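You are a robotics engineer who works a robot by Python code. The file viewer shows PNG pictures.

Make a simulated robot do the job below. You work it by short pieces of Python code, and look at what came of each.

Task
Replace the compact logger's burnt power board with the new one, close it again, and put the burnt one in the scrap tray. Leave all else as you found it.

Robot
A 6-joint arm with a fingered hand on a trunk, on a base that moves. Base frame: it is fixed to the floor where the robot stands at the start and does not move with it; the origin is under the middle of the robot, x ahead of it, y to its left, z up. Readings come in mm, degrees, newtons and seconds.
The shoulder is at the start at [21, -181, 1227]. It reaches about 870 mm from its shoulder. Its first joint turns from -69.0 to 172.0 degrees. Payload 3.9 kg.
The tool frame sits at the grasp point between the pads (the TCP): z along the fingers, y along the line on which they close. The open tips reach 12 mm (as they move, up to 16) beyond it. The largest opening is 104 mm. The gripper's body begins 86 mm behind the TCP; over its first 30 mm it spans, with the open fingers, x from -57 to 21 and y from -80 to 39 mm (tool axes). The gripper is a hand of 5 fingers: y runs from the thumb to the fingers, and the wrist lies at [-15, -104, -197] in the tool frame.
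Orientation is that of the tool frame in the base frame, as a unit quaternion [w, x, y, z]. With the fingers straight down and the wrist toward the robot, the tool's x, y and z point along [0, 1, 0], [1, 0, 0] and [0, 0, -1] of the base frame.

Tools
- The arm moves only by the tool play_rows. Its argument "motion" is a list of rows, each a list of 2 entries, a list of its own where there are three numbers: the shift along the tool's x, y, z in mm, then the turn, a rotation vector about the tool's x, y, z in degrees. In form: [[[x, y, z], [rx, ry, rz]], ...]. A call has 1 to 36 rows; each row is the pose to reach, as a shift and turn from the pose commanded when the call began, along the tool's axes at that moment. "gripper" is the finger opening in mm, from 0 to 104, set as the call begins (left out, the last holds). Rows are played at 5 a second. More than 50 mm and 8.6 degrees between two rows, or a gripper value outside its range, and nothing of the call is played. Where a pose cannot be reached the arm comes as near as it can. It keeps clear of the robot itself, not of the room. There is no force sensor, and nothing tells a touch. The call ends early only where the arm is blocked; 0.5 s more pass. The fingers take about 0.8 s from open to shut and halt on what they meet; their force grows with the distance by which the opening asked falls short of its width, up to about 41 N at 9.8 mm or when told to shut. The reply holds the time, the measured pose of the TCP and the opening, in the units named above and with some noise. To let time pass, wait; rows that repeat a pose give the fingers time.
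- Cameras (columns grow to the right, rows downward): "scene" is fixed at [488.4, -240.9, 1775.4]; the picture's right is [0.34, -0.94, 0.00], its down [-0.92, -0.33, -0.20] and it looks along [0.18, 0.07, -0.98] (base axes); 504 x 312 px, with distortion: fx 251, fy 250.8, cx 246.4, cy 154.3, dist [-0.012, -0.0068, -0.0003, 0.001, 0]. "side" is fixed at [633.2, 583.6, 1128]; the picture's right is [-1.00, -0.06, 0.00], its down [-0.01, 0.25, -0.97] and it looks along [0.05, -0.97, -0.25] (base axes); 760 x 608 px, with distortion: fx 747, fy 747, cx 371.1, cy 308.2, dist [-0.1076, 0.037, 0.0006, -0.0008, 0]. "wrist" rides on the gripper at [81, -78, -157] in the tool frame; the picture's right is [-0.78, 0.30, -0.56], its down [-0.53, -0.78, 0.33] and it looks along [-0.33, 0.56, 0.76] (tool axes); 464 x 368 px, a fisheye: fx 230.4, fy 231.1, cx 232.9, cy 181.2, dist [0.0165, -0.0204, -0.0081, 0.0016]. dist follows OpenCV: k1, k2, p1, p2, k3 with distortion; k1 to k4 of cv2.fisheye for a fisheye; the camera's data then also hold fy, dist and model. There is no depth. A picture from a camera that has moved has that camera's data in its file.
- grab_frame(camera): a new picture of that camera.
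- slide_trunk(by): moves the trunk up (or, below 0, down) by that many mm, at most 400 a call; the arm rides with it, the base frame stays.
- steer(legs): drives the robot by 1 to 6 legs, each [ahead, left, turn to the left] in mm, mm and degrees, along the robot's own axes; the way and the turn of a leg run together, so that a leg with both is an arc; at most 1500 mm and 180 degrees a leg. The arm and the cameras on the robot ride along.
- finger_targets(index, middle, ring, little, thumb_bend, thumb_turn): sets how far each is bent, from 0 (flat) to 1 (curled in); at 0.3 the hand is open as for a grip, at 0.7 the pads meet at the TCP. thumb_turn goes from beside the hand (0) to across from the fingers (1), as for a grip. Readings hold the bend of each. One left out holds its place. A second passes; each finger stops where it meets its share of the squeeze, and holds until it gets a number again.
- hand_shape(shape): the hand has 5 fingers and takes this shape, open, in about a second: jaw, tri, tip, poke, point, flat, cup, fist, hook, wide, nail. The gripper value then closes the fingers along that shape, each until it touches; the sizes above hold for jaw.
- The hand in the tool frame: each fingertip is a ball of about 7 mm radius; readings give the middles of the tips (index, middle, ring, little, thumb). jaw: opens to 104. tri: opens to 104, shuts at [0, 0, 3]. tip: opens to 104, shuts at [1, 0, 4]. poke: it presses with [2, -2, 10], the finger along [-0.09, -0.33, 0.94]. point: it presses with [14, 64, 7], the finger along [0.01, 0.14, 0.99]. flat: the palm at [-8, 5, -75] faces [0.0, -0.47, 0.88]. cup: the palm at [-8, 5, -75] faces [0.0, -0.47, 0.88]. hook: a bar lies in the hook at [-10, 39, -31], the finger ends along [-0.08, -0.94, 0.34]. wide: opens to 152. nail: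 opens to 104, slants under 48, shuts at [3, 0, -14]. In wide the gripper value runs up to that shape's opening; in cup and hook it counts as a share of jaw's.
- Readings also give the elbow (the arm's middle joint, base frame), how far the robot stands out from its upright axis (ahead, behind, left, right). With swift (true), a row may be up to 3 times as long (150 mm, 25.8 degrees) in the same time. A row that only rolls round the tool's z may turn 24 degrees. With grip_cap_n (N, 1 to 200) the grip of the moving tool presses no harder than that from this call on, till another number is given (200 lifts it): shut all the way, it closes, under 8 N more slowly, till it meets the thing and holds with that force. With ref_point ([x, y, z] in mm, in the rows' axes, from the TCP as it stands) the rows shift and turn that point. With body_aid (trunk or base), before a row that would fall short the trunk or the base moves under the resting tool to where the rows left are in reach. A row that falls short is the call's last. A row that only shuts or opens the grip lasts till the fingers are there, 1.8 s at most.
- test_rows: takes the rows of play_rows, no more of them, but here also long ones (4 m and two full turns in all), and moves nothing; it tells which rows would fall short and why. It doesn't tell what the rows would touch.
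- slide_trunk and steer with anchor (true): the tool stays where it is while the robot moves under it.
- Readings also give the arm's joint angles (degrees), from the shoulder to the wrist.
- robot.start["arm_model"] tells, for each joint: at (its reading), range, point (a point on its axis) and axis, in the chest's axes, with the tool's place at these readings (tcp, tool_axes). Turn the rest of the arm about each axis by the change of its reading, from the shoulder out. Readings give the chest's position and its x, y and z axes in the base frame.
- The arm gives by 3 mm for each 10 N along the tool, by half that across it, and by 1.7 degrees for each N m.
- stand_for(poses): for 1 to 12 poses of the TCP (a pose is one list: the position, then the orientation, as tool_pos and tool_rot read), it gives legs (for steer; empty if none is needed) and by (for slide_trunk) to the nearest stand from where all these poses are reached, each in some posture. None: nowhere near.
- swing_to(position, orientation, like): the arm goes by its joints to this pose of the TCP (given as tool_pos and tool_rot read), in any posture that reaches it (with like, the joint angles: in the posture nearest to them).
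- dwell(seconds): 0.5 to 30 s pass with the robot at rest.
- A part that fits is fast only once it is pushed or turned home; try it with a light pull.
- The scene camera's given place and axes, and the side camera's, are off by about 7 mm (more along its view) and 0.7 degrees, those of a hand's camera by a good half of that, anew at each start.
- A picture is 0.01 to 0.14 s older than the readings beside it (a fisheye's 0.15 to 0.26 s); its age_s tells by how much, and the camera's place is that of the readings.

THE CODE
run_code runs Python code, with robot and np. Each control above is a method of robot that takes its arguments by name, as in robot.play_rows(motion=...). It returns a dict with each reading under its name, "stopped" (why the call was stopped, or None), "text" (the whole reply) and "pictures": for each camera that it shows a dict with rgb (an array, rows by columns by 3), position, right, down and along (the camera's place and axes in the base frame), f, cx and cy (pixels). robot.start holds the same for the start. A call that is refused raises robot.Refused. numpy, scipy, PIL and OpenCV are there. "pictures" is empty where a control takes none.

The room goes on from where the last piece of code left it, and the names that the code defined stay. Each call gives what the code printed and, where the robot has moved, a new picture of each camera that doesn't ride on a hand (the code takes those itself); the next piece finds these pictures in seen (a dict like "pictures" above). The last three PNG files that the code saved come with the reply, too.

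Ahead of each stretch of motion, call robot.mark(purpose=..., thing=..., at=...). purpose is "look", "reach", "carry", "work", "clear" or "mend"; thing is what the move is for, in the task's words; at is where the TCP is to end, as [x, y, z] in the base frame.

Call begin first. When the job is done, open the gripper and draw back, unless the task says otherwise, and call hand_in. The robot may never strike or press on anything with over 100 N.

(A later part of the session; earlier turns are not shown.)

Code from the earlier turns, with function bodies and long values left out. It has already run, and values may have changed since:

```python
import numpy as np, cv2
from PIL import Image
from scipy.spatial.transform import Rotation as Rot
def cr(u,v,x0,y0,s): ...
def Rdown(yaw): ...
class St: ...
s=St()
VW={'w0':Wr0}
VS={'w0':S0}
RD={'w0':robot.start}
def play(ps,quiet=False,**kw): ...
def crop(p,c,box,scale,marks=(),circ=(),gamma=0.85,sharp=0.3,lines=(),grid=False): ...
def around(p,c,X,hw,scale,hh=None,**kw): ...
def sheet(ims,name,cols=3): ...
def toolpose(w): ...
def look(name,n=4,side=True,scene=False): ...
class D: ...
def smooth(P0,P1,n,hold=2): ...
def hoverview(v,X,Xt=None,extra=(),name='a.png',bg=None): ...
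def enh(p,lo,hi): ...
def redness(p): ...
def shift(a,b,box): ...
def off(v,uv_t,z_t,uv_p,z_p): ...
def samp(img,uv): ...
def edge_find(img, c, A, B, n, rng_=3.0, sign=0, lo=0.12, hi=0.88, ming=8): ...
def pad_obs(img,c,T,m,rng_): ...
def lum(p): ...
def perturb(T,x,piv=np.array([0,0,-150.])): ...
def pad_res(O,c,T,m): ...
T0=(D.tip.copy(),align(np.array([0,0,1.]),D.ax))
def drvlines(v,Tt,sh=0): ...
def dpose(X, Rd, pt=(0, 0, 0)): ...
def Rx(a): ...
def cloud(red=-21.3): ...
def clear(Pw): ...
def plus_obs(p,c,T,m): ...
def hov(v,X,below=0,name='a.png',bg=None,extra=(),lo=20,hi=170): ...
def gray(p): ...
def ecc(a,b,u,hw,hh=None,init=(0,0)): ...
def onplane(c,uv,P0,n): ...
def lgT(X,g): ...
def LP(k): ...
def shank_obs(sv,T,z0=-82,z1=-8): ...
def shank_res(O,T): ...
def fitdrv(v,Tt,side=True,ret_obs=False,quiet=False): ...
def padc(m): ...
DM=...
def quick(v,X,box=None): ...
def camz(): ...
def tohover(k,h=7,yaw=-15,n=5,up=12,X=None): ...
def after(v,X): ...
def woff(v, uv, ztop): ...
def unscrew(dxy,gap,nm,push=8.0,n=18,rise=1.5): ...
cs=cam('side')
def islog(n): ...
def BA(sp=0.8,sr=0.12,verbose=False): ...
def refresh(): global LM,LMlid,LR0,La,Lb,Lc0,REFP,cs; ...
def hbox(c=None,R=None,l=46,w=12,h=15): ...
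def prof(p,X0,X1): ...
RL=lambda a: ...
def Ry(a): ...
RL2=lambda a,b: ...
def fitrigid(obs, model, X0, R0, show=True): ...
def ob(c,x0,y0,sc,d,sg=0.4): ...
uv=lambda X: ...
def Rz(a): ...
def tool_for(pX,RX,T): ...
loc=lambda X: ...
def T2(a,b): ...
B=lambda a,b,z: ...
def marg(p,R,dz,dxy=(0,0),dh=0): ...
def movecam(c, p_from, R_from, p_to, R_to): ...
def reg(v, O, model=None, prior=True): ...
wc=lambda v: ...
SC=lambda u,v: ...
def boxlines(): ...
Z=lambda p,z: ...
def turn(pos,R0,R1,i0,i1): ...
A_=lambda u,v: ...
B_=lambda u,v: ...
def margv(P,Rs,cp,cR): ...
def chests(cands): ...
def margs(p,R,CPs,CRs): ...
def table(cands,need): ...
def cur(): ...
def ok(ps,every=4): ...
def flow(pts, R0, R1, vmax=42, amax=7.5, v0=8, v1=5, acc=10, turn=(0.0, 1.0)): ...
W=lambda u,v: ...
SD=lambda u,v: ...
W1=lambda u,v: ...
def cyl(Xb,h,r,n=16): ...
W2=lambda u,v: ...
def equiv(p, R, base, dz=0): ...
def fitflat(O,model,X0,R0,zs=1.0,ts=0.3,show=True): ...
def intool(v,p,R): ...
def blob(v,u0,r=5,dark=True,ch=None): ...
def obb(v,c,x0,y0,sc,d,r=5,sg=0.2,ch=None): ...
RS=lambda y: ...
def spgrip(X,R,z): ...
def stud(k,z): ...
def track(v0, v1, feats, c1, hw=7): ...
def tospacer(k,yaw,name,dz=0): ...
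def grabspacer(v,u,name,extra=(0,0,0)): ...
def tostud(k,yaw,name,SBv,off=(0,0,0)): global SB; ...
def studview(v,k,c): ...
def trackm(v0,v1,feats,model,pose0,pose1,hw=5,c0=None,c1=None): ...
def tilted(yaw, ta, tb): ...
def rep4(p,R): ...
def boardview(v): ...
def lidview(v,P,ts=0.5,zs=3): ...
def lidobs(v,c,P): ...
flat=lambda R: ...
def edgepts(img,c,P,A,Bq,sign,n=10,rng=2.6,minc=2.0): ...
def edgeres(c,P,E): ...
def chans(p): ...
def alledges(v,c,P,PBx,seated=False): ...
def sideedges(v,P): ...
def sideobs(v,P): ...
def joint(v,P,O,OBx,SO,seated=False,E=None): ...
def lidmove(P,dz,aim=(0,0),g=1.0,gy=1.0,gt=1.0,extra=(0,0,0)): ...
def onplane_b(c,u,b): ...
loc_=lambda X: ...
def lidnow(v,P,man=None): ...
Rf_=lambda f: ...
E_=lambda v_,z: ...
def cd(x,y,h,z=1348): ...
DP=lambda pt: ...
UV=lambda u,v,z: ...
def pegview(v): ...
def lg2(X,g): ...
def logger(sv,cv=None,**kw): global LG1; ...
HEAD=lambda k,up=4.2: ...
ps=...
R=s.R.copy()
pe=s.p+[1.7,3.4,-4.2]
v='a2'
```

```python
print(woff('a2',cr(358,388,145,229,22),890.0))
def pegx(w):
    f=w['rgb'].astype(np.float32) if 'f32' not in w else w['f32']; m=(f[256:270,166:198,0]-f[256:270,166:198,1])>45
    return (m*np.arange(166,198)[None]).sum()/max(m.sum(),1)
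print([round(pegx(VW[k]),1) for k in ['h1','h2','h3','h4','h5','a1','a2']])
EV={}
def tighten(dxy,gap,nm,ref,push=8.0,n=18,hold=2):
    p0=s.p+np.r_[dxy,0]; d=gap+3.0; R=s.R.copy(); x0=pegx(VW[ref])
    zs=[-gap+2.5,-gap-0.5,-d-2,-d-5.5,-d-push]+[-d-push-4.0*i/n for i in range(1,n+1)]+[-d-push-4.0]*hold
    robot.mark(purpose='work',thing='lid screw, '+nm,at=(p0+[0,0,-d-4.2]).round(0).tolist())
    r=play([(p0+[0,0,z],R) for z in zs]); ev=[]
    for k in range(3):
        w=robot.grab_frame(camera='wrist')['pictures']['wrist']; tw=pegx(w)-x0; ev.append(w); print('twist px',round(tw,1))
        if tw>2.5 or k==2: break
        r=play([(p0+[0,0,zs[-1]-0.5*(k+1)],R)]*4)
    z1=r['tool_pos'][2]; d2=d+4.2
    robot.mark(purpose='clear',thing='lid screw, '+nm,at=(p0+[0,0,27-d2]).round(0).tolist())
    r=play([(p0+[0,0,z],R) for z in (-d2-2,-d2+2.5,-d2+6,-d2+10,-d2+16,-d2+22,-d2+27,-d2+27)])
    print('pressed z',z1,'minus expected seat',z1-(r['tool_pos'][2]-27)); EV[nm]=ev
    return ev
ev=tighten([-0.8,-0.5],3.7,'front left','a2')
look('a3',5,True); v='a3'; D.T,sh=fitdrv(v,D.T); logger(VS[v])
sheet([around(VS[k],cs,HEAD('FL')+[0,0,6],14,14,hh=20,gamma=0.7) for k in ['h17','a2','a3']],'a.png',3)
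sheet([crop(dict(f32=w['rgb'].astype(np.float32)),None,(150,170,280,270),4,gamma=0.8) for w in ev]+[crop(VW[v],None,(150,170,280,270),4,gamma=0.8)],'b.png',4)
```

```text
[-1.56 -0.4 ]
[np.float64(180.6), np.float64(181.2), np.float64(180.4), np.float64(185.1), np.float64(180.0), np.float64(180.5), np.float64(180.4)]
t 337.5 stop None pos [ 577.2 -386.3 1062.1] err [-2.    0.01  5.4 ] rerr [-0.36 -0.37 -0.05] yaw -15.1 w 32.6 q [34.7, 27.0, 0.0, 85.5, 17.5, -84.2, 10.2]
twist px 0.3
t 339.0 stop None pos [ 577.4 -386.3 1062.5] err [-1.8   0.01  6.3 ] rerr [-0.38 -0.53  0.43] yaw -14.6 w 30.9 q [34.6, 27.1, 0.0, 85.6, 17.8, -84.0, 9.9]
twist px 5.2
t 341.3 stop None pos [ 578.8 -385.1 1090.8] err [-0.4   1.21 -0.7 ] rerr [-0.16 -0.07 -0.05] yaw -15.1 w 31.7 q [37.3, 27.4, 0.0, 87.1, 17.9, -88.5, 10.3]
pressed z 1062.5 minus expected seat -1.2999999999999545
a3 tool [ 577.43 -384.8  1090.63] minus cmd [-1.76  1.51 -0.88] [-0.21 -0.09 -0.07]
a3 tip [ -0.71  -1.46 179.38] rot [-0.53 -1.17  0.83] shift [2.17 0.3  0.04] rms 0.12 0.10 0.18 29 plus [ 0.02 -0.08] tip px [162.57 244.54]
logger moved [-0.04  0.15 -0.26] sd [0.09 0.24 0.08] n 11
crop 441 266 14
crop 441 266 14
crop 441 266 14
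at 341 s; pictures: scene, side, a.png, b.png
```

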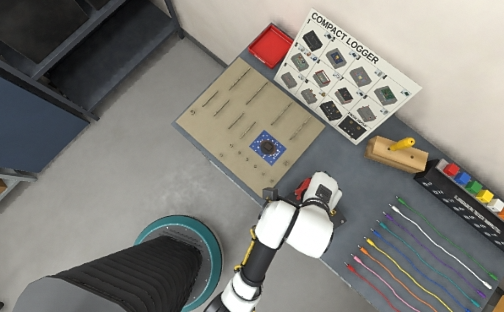

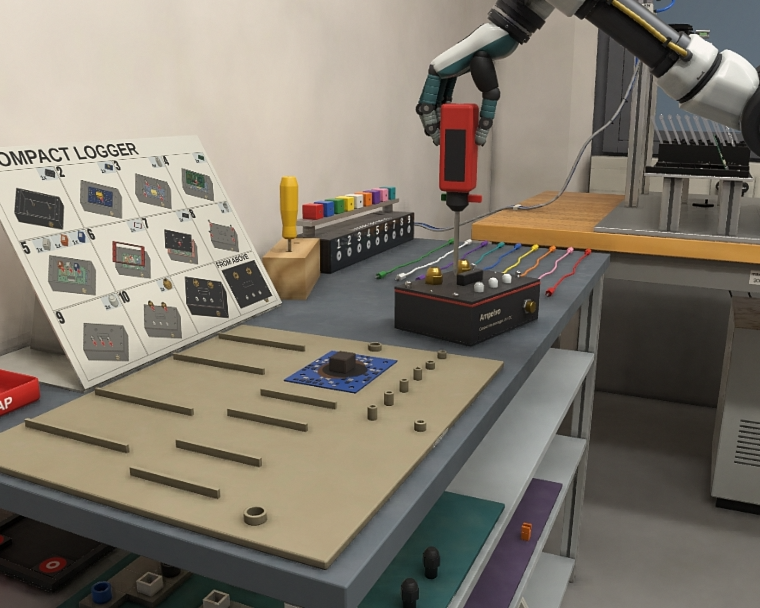

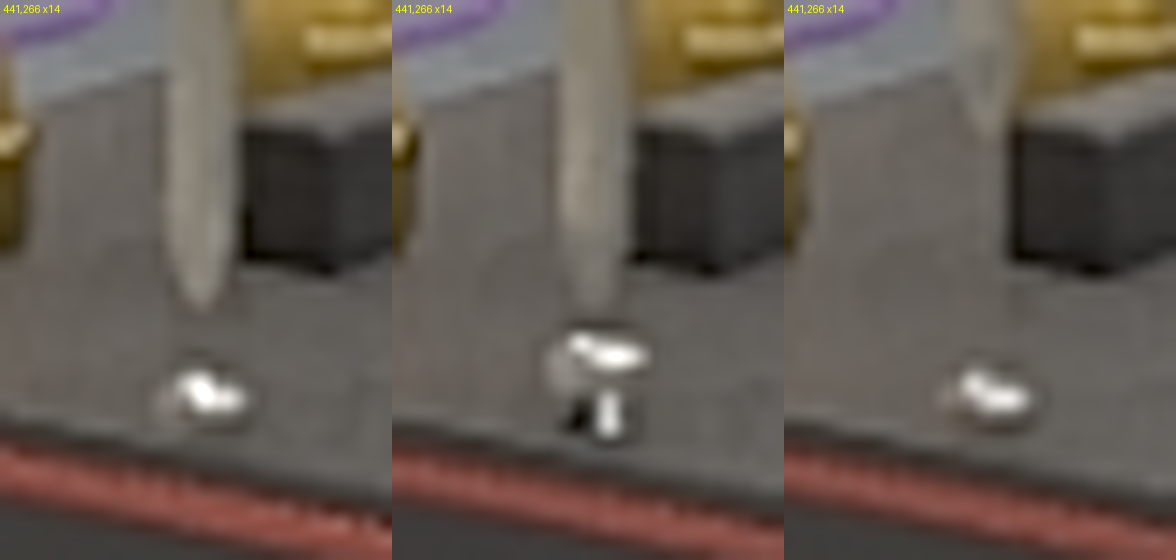

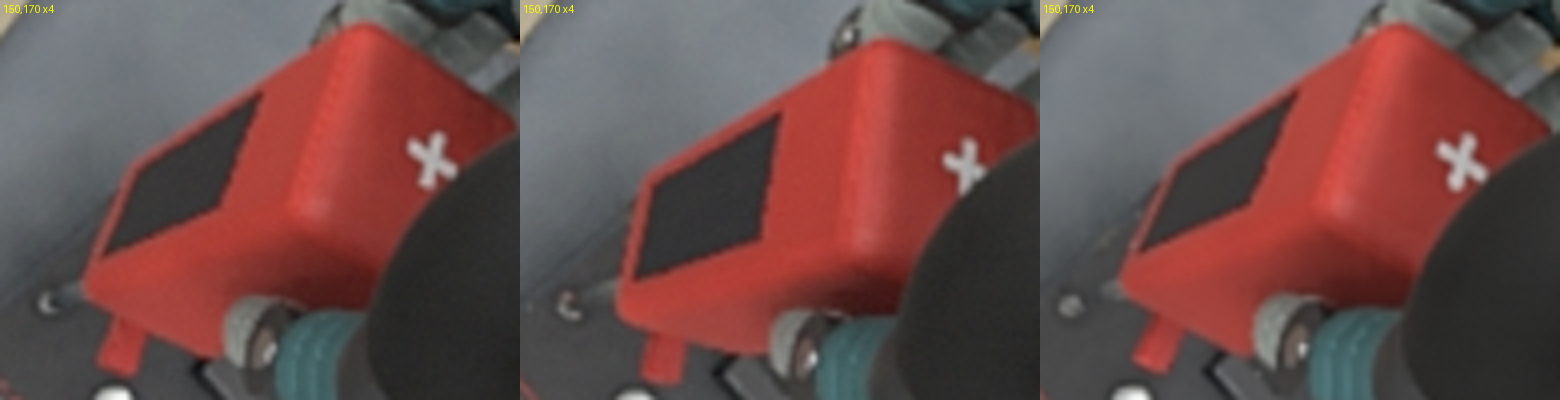

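```python
def toscrew(k,nm,name,yaw=-15,h=6.5,off=(0.3,-0.8,0.5),lift=0):
    p0=s.p.copy(); R0=s.R.copy(); pe,R1=dpose(HEAD(k)+[0,0,h]+off,Rdown(yaw)); zt=p0[2]+lift
    ps=flow([p0,Z(p0*0.75+pe*0.25,zt+3),Z(pe*0.9+p0*0.1,zt+3),pe+[0,0,10],pe],R0,R1,vmax=36,v0=10,v1=4)
    print([(loc(p+R@D.T[0])[:2].round().tolist(),round((p+R@D.T[0])[2])) for p,R in ps])
    if not ok(ps+[(pe-[0,0,22],R1)]): return
    robot.mark(purpose='carry',thing='power screwdriver to lid screw, '+nm,at=pe.round(1).tolist())
    play(ps+[ps[-1]]*2); look(name,6,True); hov(name,HEAD(k),bg=VS['z1'])
toscrew('BL','back left','a4')
```

```text
[([81.0, -19.0], 913), ([81.0, 1.0], 914), ([81.0, 22.0], 913), ([82.0, 38.0], 909), ([82.0, 47.0], 904), ([82.0, 49.0], 898)]
min margin 29 end q [ 54.  26.  50.  19. -70.  -3.] max dq 9.0 every row is in reach
t 343.1 stop None pos [ 643.1 -442.1 1076.3] err [ 0.59 -1.59 -1.  ] rerr [-0.1  -0.04  0.04] yaw -14.1 w 31.8 q [54.8, 26.3, 0.0, 53.5, 18.1, -73.7, -2.1]
a4 tool [ 644.15 -441.65 1077.18] minus cmd [ 1.63 -1.14 -0.12] [-0.14 -0.15 -0.04]
a4 tip [ -1.5   -1.04 179.69] rot [-0.6  -1.16 -1.37] shift [ 0.85  0.11 -0.09] rms 0.14 0.10 0.19 22 plus [-0.03  0.11] tip px [163.08 244.56]
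a4 tip [ -1.5   -1.04 179.69] rot [-0.6  -1.16 -1.37] shift [ 0.85  0.11 -0.09] rms 0.14 0.10 0.19 22 plus [-0.03  0.11] tip px [163.08 244.56]
tip (side-corrected) [ 643.42 -439.2   897.41] minus target [ 3.48 -3.11  6.44]
crop 146 229 22
crop 394 254 16
crop 394 254 16
at 343 s; pictures: scene, side, a.png
```

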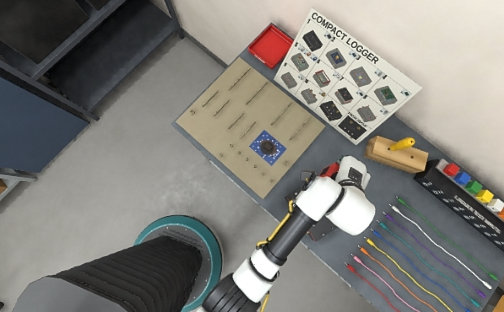

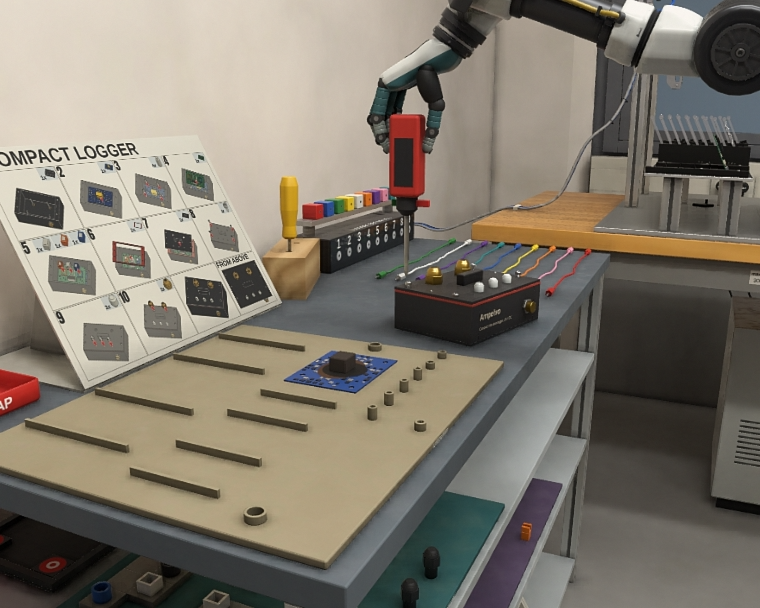

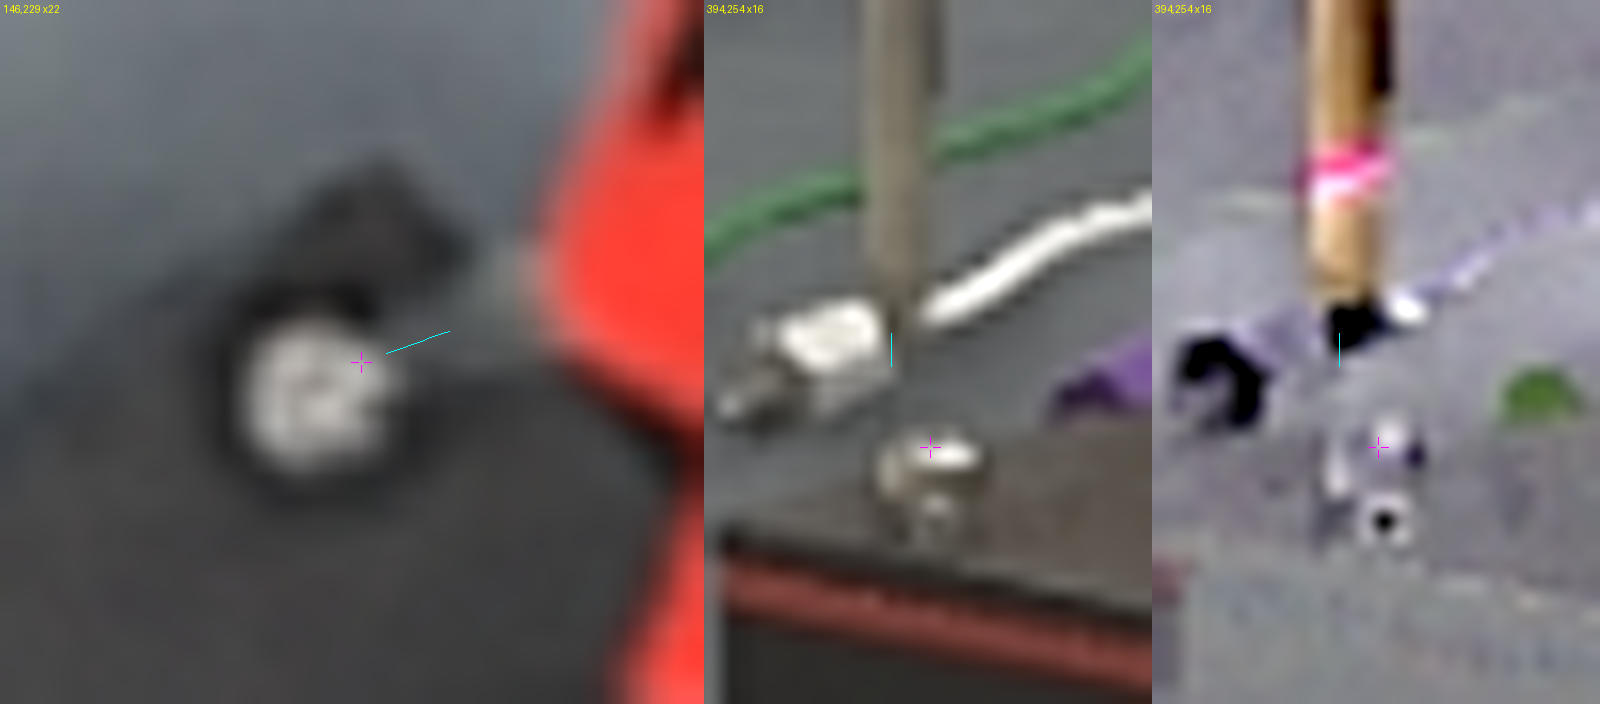

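```python
w=woff('a4',cr(320,393,146,229,22),890.0); print(w)
R=s.R.copy(); pe=s.p+[-3.7,0.6*w[1]+0.4*3.1,-2.6]
robot.mark(purpose='work',thing='lid screw, back left',at=(pe-[0,0,11]).round(1).tolist())
play([(pe+[0,0,1.5],R),(pe,R),(pe,R),(pe,R)])
look('a5',6,True); hov('a5',HEAD('BL'),bg=VS['z1'])
```

```text
[-2.65  2.29]
t 344.0 stop None pos [ 639.3 -438.5 1075.6] err [ 0.49 -0.6   0.9 ] rerr [-0.1  -0.04  0.04] yaw -14.1 w 31.8 q [53.2, 26.5, 0.0, 56.0, 18.5, -74.5, -1.3]
a5 tool [ 638.43 -438.53 1076.  ] minus cmd [-0.39 -0.63  1.3 ] [-0.11 -0.12  0.  ]
a5 tip [ -1.06  -1.81 180.3 ] rot [-0.28 -0.94 -1.4 ] shift [ 2.19  0.14 -0.66] rms 0.11 0.09 0.20 22 plus [-0.09 -0.04] tip px [162.51 244.92]
a5 tip [ -1.06  -1.81 180.3 ] rot [-0.28 -0.94 -1.4 ] shift [ 2.19  0.14 -0.66] rms 0.11 0.09 0.20 22 plus [-0.09 -0.04] tip px [162.51 244.91]
tip (side-corrected) [ 638.28 -435.34  895.07] minus target [-1.65  0.75  4.11]
crop 146 229 22
crop 394 254 16
crop 394 254 16
at 344 s; pictures: scene, side, a.png
```

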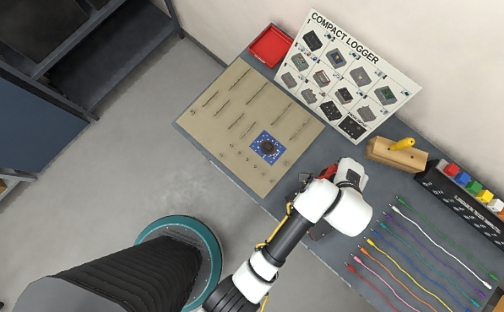

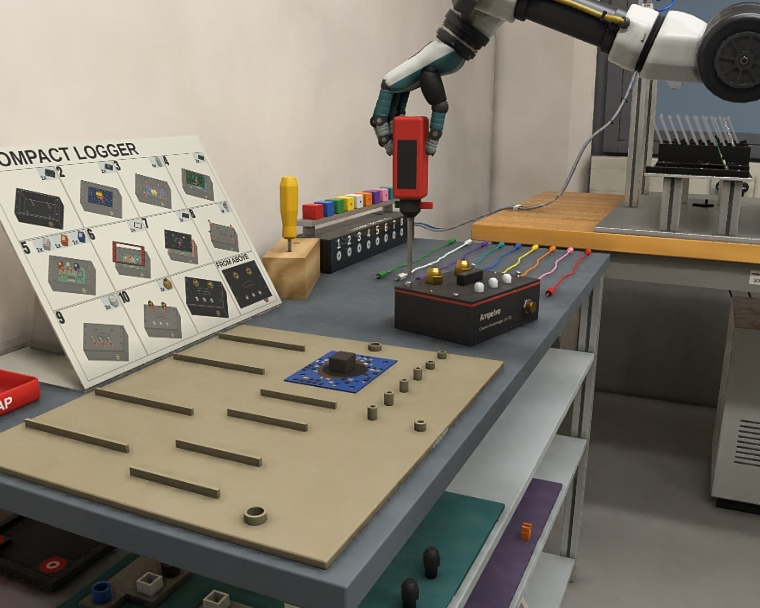

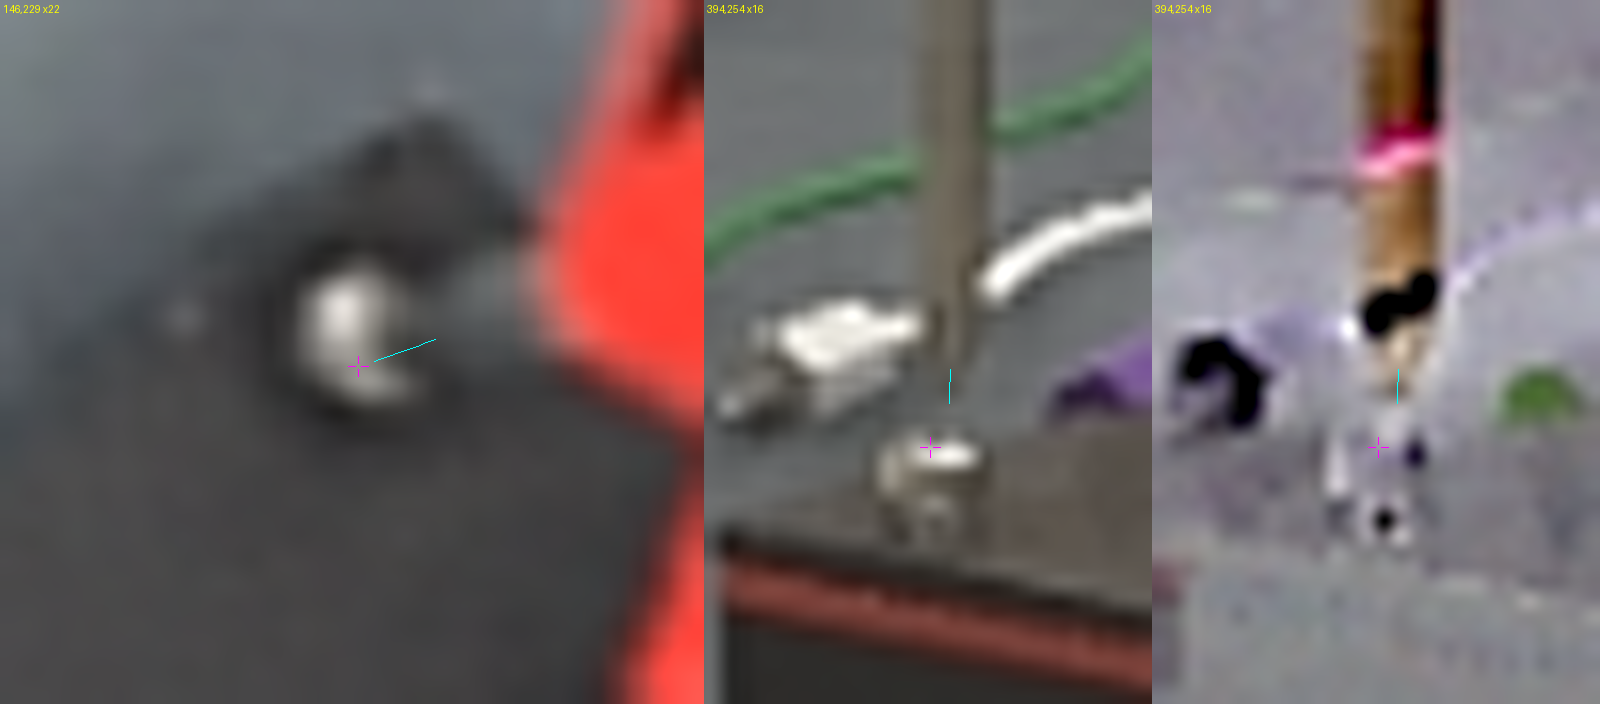

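```python
print(woff('a5',cr(375,335,146,229,22),890.0))
ev=tighten([1.4,-0.5],4.1,'back left','a5',hold=5)
def afterscrew(v,k,refs,ev):
    look(v,5,True); D.T,sh=fitdrv(v,D.T); logger(VS[v])
    sheet([around(VS[r],cs,HEAD(k)+[0,0,6],14,14,hh=20,gamma=0.7) for r in refs+[v]],'a.png',3)
    sheet([crop(dict(f32=w['rgb'].astype(np.float32)),None,(150,170,280,270),4,gamma=0.8) for w in ev]+[crop(VW[v],None,(150,170,280,270),4,gamma=0.8)],'b.png',4)
afterscrew('a6','BL',['h1','a5'],ev)
```

```text
[ 2.59 -1.03]
t 350.1 stop None pos [ 639.5 -438.3 1063.4] err [-0.71  0.1   7.8 ] rerr [-0.23 -0.43  0.2 ] yaw -14.0 w 32.4 q [52.6, 26.3, 0.0, 54.2, 18.7, -72.1, -1.9]
twist px 0.4
t 351.7 stop None pos [ 638.9 -436.8 1062.3] err [-1.31  1.6   7.2 ] rerr [-0.23 -0.43  0.36] yaw -13.8 w 32.1 q [52.6, 26.3, 0.0, 54.2, 18.8, -72.1, -2.1]
twist px -0.4
t 353.2 stop None pos [ 639.9 -438.3 1061.7] err [-0.31  0.1   7.1 ] rerr [-0.16 -0.52  0.36] yaw -13.8 w 32.2 q [52.5, 26.3, 0.0, 54.2, 18.9, -71.8, -2.1]
twist px 8.7
t 355.3 stop None pos [ 640.  -439.1 1089.7] err [-0.21 -0.7  -0.7 ] rerr [-0.1  -0.04  0.04] yaw -14.1 w 32.1 q [54.5, 26.5, 0.0, 56.3, 18.1, -76.2, -1.3]
pressed z 1061.7 minus expected seat -1.0
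a6 tool [ 640.21 -438.79 1089.89] minus cmd [-0.01 -0.39 -0.51] [-0.26 -0.16 -0.14]
a6 tip [ -5.3   -0.37 178.29] rot [ -0.59  -1.95 -11.22] shift [0.69 0.06 0.58] rms 0.11 0.08 0.51 29 plus [-0.03  0.02] tip px [165.74 245.26]
logger moved [-0.09 -0.03 -0.08] sd [0.08 0.28 0.06] n 11
crop 394 257 14
crop 394 257 14
crop 394 257 14
at 355 s; pictures: scene, side, a.png
```

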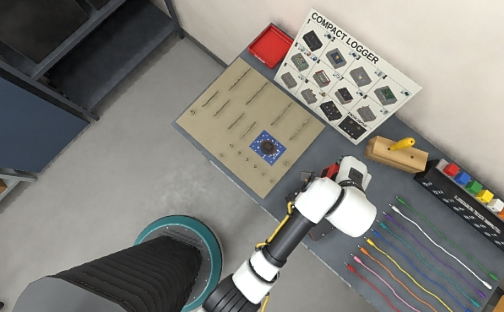

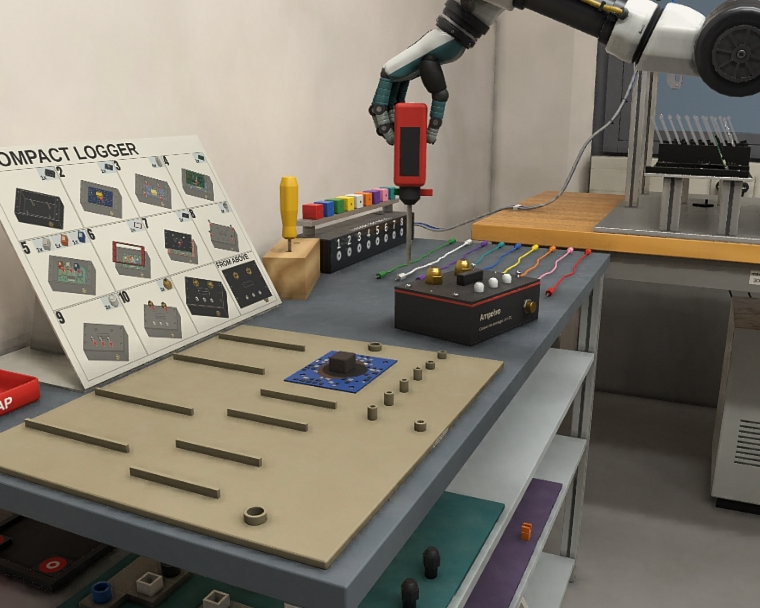

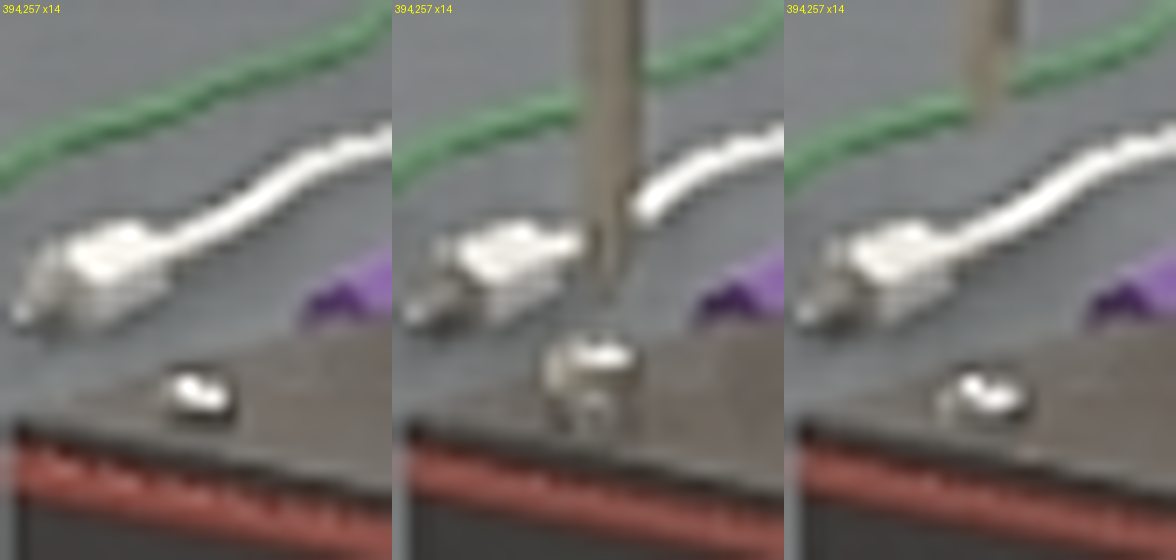

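```python
look('a7',6,True,True)
D.T,sh=fitdrv('a7',D.T); D.T,sh=fitdrv('a7',D.T)
print(RD['a7']['text'])
print('T0',T0[0],np.degrees(Rot.from_matrix(T0[1]).as_rotvec()))
Image.fromarray(np.clip(VW['a7']['f32'],0,255).astype(np.uint8)).resize((1160,920),Image.BICUBIC).save('a.png')
p,R=toolpose('a7')
around(VS['a7'],cs,p+[0,0,-70],5,90,hh=130,gamma=0.8).save('b.png')
```

```text
a7 tool [ 640.21 -438.79 1089.89] minus cmd [-0.01 -0.39 -0.52] [-0.26 -0.16 -0.14]
a7 tip [ -5.31   0.5  178.28] rot [ -0.83  -1.98 -11.53] shift [0.64 0.05 0.59] rms 0.13 0.09 0.51 34 plus [-0.07  0.11] tip px [165.97 244.74]
a7 tip [ -5.31   0.5  178.28] rot [ -0.83  -1.98 -11.53] shift [0.64 0.05 0.59] rms 0.13 0.09 0.51 34 plus [-0.07  0.11] tip px [165.97 244.75]
clock: 355.3
tool_pos: [640.0, -439.1, 1089.7]
tool_rot: [-0.009, 0.789, 0.615, 0.005]
width: 32.1
shape: jaw
bend: [0.58, 0.55, 0.62, 0.63, 0.58, 1.0]
fingertips: [[6.5, 23.0, 4.7], [-10.4, 26.6, 4.1], [-27.0, 17.6, 0.0], [-43.4, 19.0, -12.5], [-5.4, -26.4, 2.5]]
joint angles: [54.5, 26.5, 0.0, 56.3, 18.1, -76.2, -1.3]
elbow: [274.3, -277.7, 1202.0]
joints allow a turn about the tool's z of: [70.0, -30.0]
trunk travel left (down, up): [-452.0, 6.0]
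robot x, y, heading: [6.0, 53.7, -0.6]
stands out: [697.0, 309.0, 284.0, 554.0]
chest position: [-21.3, 47.5, 1348.3]
chest axes: [[1.0, -0.0062, -0.0023], [0.0062, 1.0, 0.0036], [0.0023, -0.0037, 1.0]]
T0 [ -0.75  -0.6  178.8 ] [-0.25 -0.72  0.  ]
crop 404 58 90
at 355 s; pictures: a.png
```

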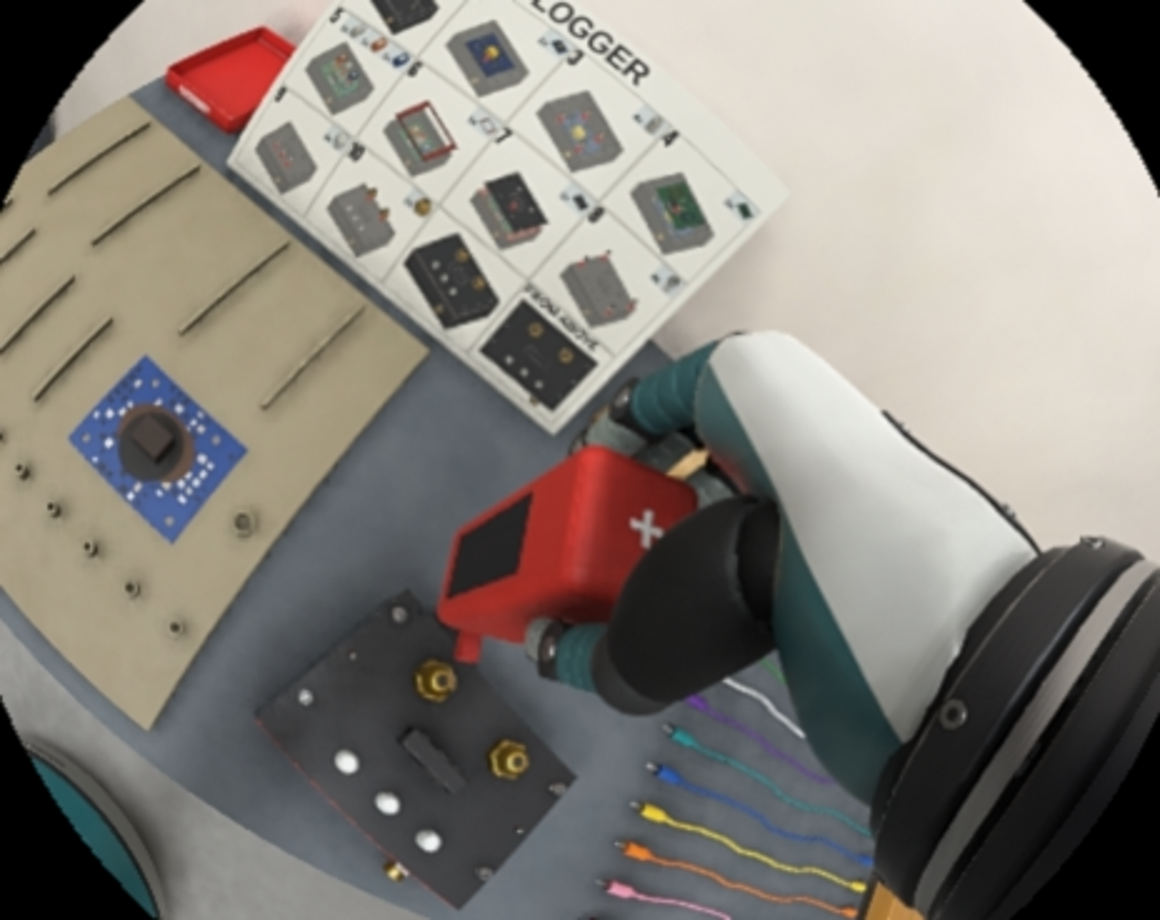

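```python
print(DM)
for v in list(RD.keys())[-16:]:
    r=RD[v]; print(v,r['clock'] if 'clock' in r else '',r['width'],r['fingertips'],r['bend'])
around(VS['a7'],cs,p+[0,0,-70],3,90,hh=130,gamma=0.8).save('b.png')
```

```text
{'px': 20.780466600986383, 'py': 12.976597852819735, 'z0': -190.63936554451394, 'z1': -126.74177098937962, 'top': -221.28254777718064, 'oy': 0.4565801053950655}
y10 295.8 8.8 [[7.6, 8.0, 2.8], [-8.0, 6.9, 3.0], [-24.5, -3.8, -64.9], [-37.4, -5.1, -70.3], [-0.2, -13.5, 2.8]] [0.7, 0.7, 1.0, 1.0, 0.65, 1.0]
y11 297.6 8.5 [[8.1, 9.5, 3.2], [-8.0, 6.9, 3.0], [-24.5, -3.8, -64.9], [-37.4, -5.1, -70.3], [-0.2, -13.5, 2.8]] [0.7, 0.7, 1.0, 1.0, 0.65, 1.0]
y12 300.4 28.8 [[7.8, 21.6, 4.0], [-7.9, 21.5, 4.0], [-25.4, -7.1, -56.1], [-35.8, -7.4, -62.1], [0.3, -21.7, 2.3]] [0.59, 0.6, 0.95, 0.96, 0.58, 1.0]
z1 309.3 96.9 [[5.9, 57.4, 3.4], [-11.1, 58.8, 3.8], [-26.9, 58.4, 0.1], [-43.1, 56.7, -19.7], [-0.3, -59.1, 2.5]] [0.31, 0.3, 0.3, 0.3, 0.34, 0.97]
z2 315.2 71.5 [[6.8, 43.4, 4.0], [-11.1, 42.8, 4.3], [-26.5, 43.0, 0.3], [-41.7, 43.1, -13.0], [0.2, -43.5, 3.0]] [0.42, 0.42, 0.42, 0.44, 0.43, 0.99]
z3 319.1 31.5 [[6.0, 23.8, 3.7], [-11.6, 24.5, 4.3], [-27.0, 17.6, 0.0], [-43.4, 19.0, -12.5], [-1.0, -27.1, 3.6]] [0.57, 0.56, 0.62, 0.63, 0.55, 1.0]
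z4 322.4 31.5 [[5.3, 24.5, 4.0], [-11.6, 24.5, 4.3], [-27.0, 17.6, 0.0], [-43.4, 19.0, -12.5], [-0.3, -27.0, 2.3]] [0.57, 0.56, 0.62, 0.63, 0.55, 1.0]
z5 326.3 31.4 [[5.3, 24.5, 4.0], [-11.6, 24.5, 4.3], [-27.0, 17.6, 0.0], [-43.4, 19.0, -12.5], [-0.3, -27.0, 2.3]] [0.57, 0.56, 0.62, 0.63, 0.55, 1.0]
z6 327.8 31.4 [[5.0, 22.3, 3.5], [-11.6, 24.5, 4.3], [-27.0, 17.6, 0.0], [-43.4, 19.0, -12.5], [-1.0, -27.7, 3.6]] [0.57, 0.57, 0.62, 0.63, 0.55, 1.0]
a1 331.6 31.4 [[5.0, 22.3, 3.5], [-11.6, 24.5, 4.3], [-27.0, 17.6, 0.0], [-43.4, 19.0, -12.5], [-1.8, -27.4, 2.0]] [0.57, 0.57, 0.62, 0.63, 0.55, 1.0]
a2 332.4 31.4 [[5.0, 22.3, 3.5], [-11.6, 24.5, 4.3], [-27.0, 17.6, 0.0], [-43.4, 19.0, -12.5], [-1.8, -27.4, 2.0]] [0.57, 0.57, 0.62, 0.63, 0.55, 1.0]
a3 341.3 31.7 [[5.7, 24.5, 4.3], [-11.6, 24.5, 4.3], [-27.0, 17.6, 0.0], [-43.4, 19.0, -12.5], [0.4, -26.9, 2.2]] [0.57, 0.57, 0.62, 0.63, 0.55, 1.0]
a4 343.1 31.8 [[5.7, 24.5, 4.3], [-11.6, 24.5, 4.3], [-27.0, 17.6, 0.0], [-43.4, 19.0, -12.5], [-1.3, -27.5, 3.1]] [0.57, 0.57, 0.62, 0.63, 0.55, 1.0]
a5 344.0 31.8 [[5.7, 24.5, 4.3], [-11.6, 24.5, 4.3], [-27.0, 17.6, 0.0], [-43.4, 19.0, -12.5], [-1.3, -27.5, 3.1]] [0.57, 0.57, 0.62, 0.63, 0.55, 1.0]
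a6 355.3 32.1 [[6.5, 23.0, 4.7], [-10.4, 26.6, 4.1], [-27.0, 17.6, 0.0], [-43.4, 19.0, -12.5], [-5.4, -26.4, 2.5]] [0.58, 0.55, 0.62, 0.63, 0.58, 1.0]
a7 355.3 32.1 [[6.5, 23.0, 4.7], [-10.4, 26.6, 4.1], [-27.0, 17.6, 0.0], [-43.4, 19.0, -12.5], [-5.4, -26.4, 2.5]] [0.58, 0.55, 0.62, 0.63, 0.58, 1.0]
crop 406 58 90
at 355 s; pictures: none, as the robot has not moved
```

```python
for k,ev in EV.items():
    print(k,[round(float(pegx(w)),1) for w in ev],[w.get('age_s') for w in ev])
for v in ['z6','a1','a2','a3','a4','a5','a6','a7']: print(v,round(float(pegx(VW[v])),1))
for p_,R_,r in s.log[-12:]:
    print(r['clock'],p_.round(1),r['tool_pos'],r['width'],r['fingertips'][0],r['fingertips'][1],r['fingertips'][4], np.degrees(Rot.from_matrix(Rot.from_quat(np.roll(r['tool_rot'],-1)).as_matrix()@R_.T).as_rotvec()).round(1))
ims=[]
for k in list(EV.keys())[-2:]:
    for w in EV[k]: ims.append(crop(dict(f32=w['rgb'].astype(np.float32)),None,(140,150,300,280),3,gamma=0.8))
for v in ['a2','a3','a5','a7']: ims.append(crop(VW[v],None,(140,150,300,280),3,gamma=0.8))
sheet(ims,'a.png',4)
```

```text
front left [180.8, 185.6] [0.245, 0.235]
back left [181.2, 180.4, 189.6] [0.255, 0.228, 0.245]
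z6 180.1
a1 180.5
a2 180.4
a3 179.4
a4 180.9
a5 180.8
a6 186.8
a7 186.8
327.8 [ 456.5 -345.   890.9] [456.2, -344.7, 889.6] 31.4 [5.0, 22.3, 3.5] [-11.6, 24.5, 4.3] [-1.0, -27.7, 3.6] [ 0.1  0.2 -0. ]
331.6 [ 578.3 -389.2 1079.6] [576.6, -388.5, 1078.7] 31.4 [5.0, 22.3, 3.5] [-11.6, 24.5, 4.3] [-1.8, -27.4, 2.0] [-0.2 -0.2 -0. ]
332.4 [ 580.  -385.8 1075.4] [578.6, -384.6, 1074.8] 31.4 [5.0, 22.3, 3.5] [-11.6, 24.5, 4.3] [-1.8, -27.4, 2.0] [-0.2 -0.2 -0. ]
337.5 [ 579.2 -386.3 1056.7] [577.2, -386.3, 1062.1] 32.6 [6.5, 23.8, 4.2] [-11.6, 24.5, 4.3] [0.2, -27.1, 3.8] [-0.4 -0.4 -0. ]
339.0 [ 579.2 -386.3 1056.2] [577.4, -386.3, 1062.5] 30.9 [6.5, 23.6, 4.3] [-11.6, 24.5, 4.3] [0.2, -27.1, 3.8] [-0.4 -0.5  0.4]
341.3 [ 579.2 -386.3 1091.5] [578.8, -385.1, 1090.8] 31.7 [5.7, 24.5, 4.3] [-11.6, 24.5, 4.3] [0.4, -26.9, 2.2] [-0.2 -0.1 -0.1]
343.1 [ 642.5 -440.5 1077.3] [643.1, -442.1, 1076.3] 31.8 [5.7, 24.5, 4.3] [-11.6, 24.5, 4.3] [-1.3, -27.5, 3.1] [-0.1 -0.   0. ]
344.0 [ 638.8 -437.9 1074.7] [639.3, -438.5, 1075.6] 31.8 [5.7, 24.5, 4.3] [-11.6, 24.5, 4.3] [-1.3, -27.5, 3.1] [-0.1 -0.   0. ]
350.1 [ 640.2 -438.4 1055.6] [639.5, -438.3, 1063.4] 32.4 [5.8, 23.0, 4.4] [-11.6, 24.5, 4.3] [2.2, -28.5, 3.5] [-0.2 -0.4  0.2]
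351.7 [ 640.2 -438.4 1055.1] [638.9, -436.8, 1062.3] 32.1 [5.8, 23.0, 4.4] [-10.1, 26.2, 3.7] [-1.2, -27.0, 2.2] [-0.2 -0.4  0.4]
353.2 [ 640.2 -438.4 1054.6] [639.9, -438.3, 1061.7] 32.2 [6.4, 22.2, 2.6] [-10.4, 26.6, 4.1] [-6.7, -26.9, 1.7] [-0.2 -0.5  0.4]
355.3 [ 640.2 -438.4 1090.4] [640.0, -439.1, 1089.7] 32.1 [6.5, 23.0, 4.7] [-10.4, 26.6, 4.1] [-5.4, -26.4, 2.5] [-0.1 -0.   0. ]
at 355 s; pictures: a.png
```

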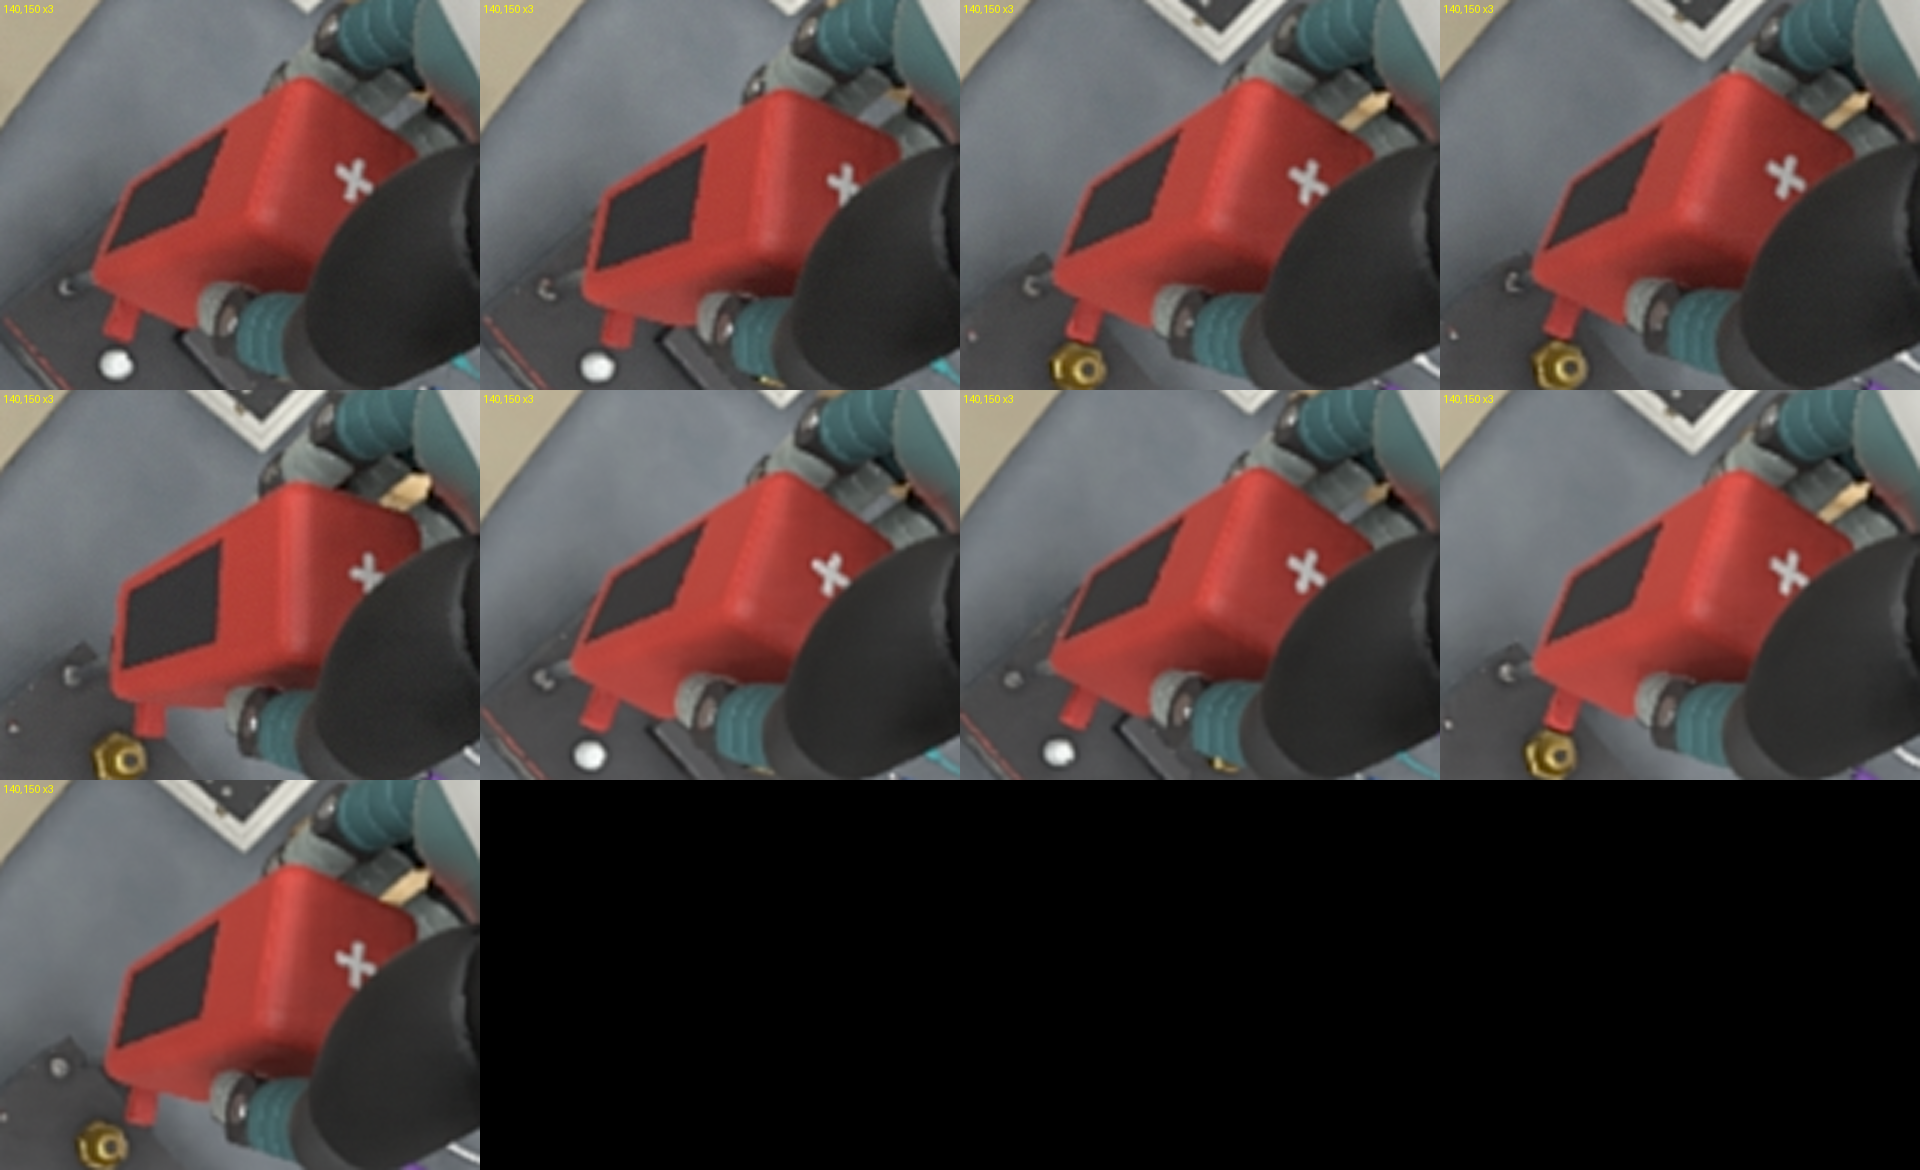

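```python
toscrew('BR','back right','a8',yaw=-3.5,lift=8)
print(D.box)
```

```text
[([65.0, 49.0], 915), ([42.0, 49.0], 918), ([10.0, 49.0], 919), ([-22.0, 49.0], 918), ([-48.0, 49.0], 915), ([-66.0, 49.0], 911), ([-78.0, 49.0], 904), ([-81.0, 49.0], 898)]
min margin 37 end q [ 44.  45.  56.  40. -71.  -9.] max dq 5.0 every row is in reach
t 357.3 stop None pos [ 539.1 -565.2 1075.6] err [-3.55  0.87 -0.72] rerr [-0.14 -0.01 -0.08] yaw -15.1 w 31.8 q [43.2, 46.0, 0.0, 60.7, 39.8, -74.6, -6.5]
a8 tool [ 540.68 -565.2  1075.79] minus cmd [-1.98  0.87 -0.52] [-0.2  -0.09 -0.06]
a8 tip [ -6.43  -0.57 177.99] rot [ -0.54  -2.19 -12.94] shift [ 1.02 -0.22  0.3 ] rms 0.09 0.09 0.43 31 plus [-0.02  0.11] tip px [166.39 245.71]
a8 tip [ -6.43  -0.57 177.98] rot [ -0.54  -2.2  -12.94] shift [ 1.02 -0.22  0.3 ] rms 0.09 0.09 0.43 31 plus [-0.02  0.11] tip px [166.39 245.72]
tip (side-corrected) [ 538.21 -565.62  898.03] minus target [-1.71 -1.59  7.05]
crop 149 230 22
crop 459 237 16
crop 459 237 16
(np.int64(149), np.int64(230), 22)
at 357 s; pictures: scene, side, a.png
```

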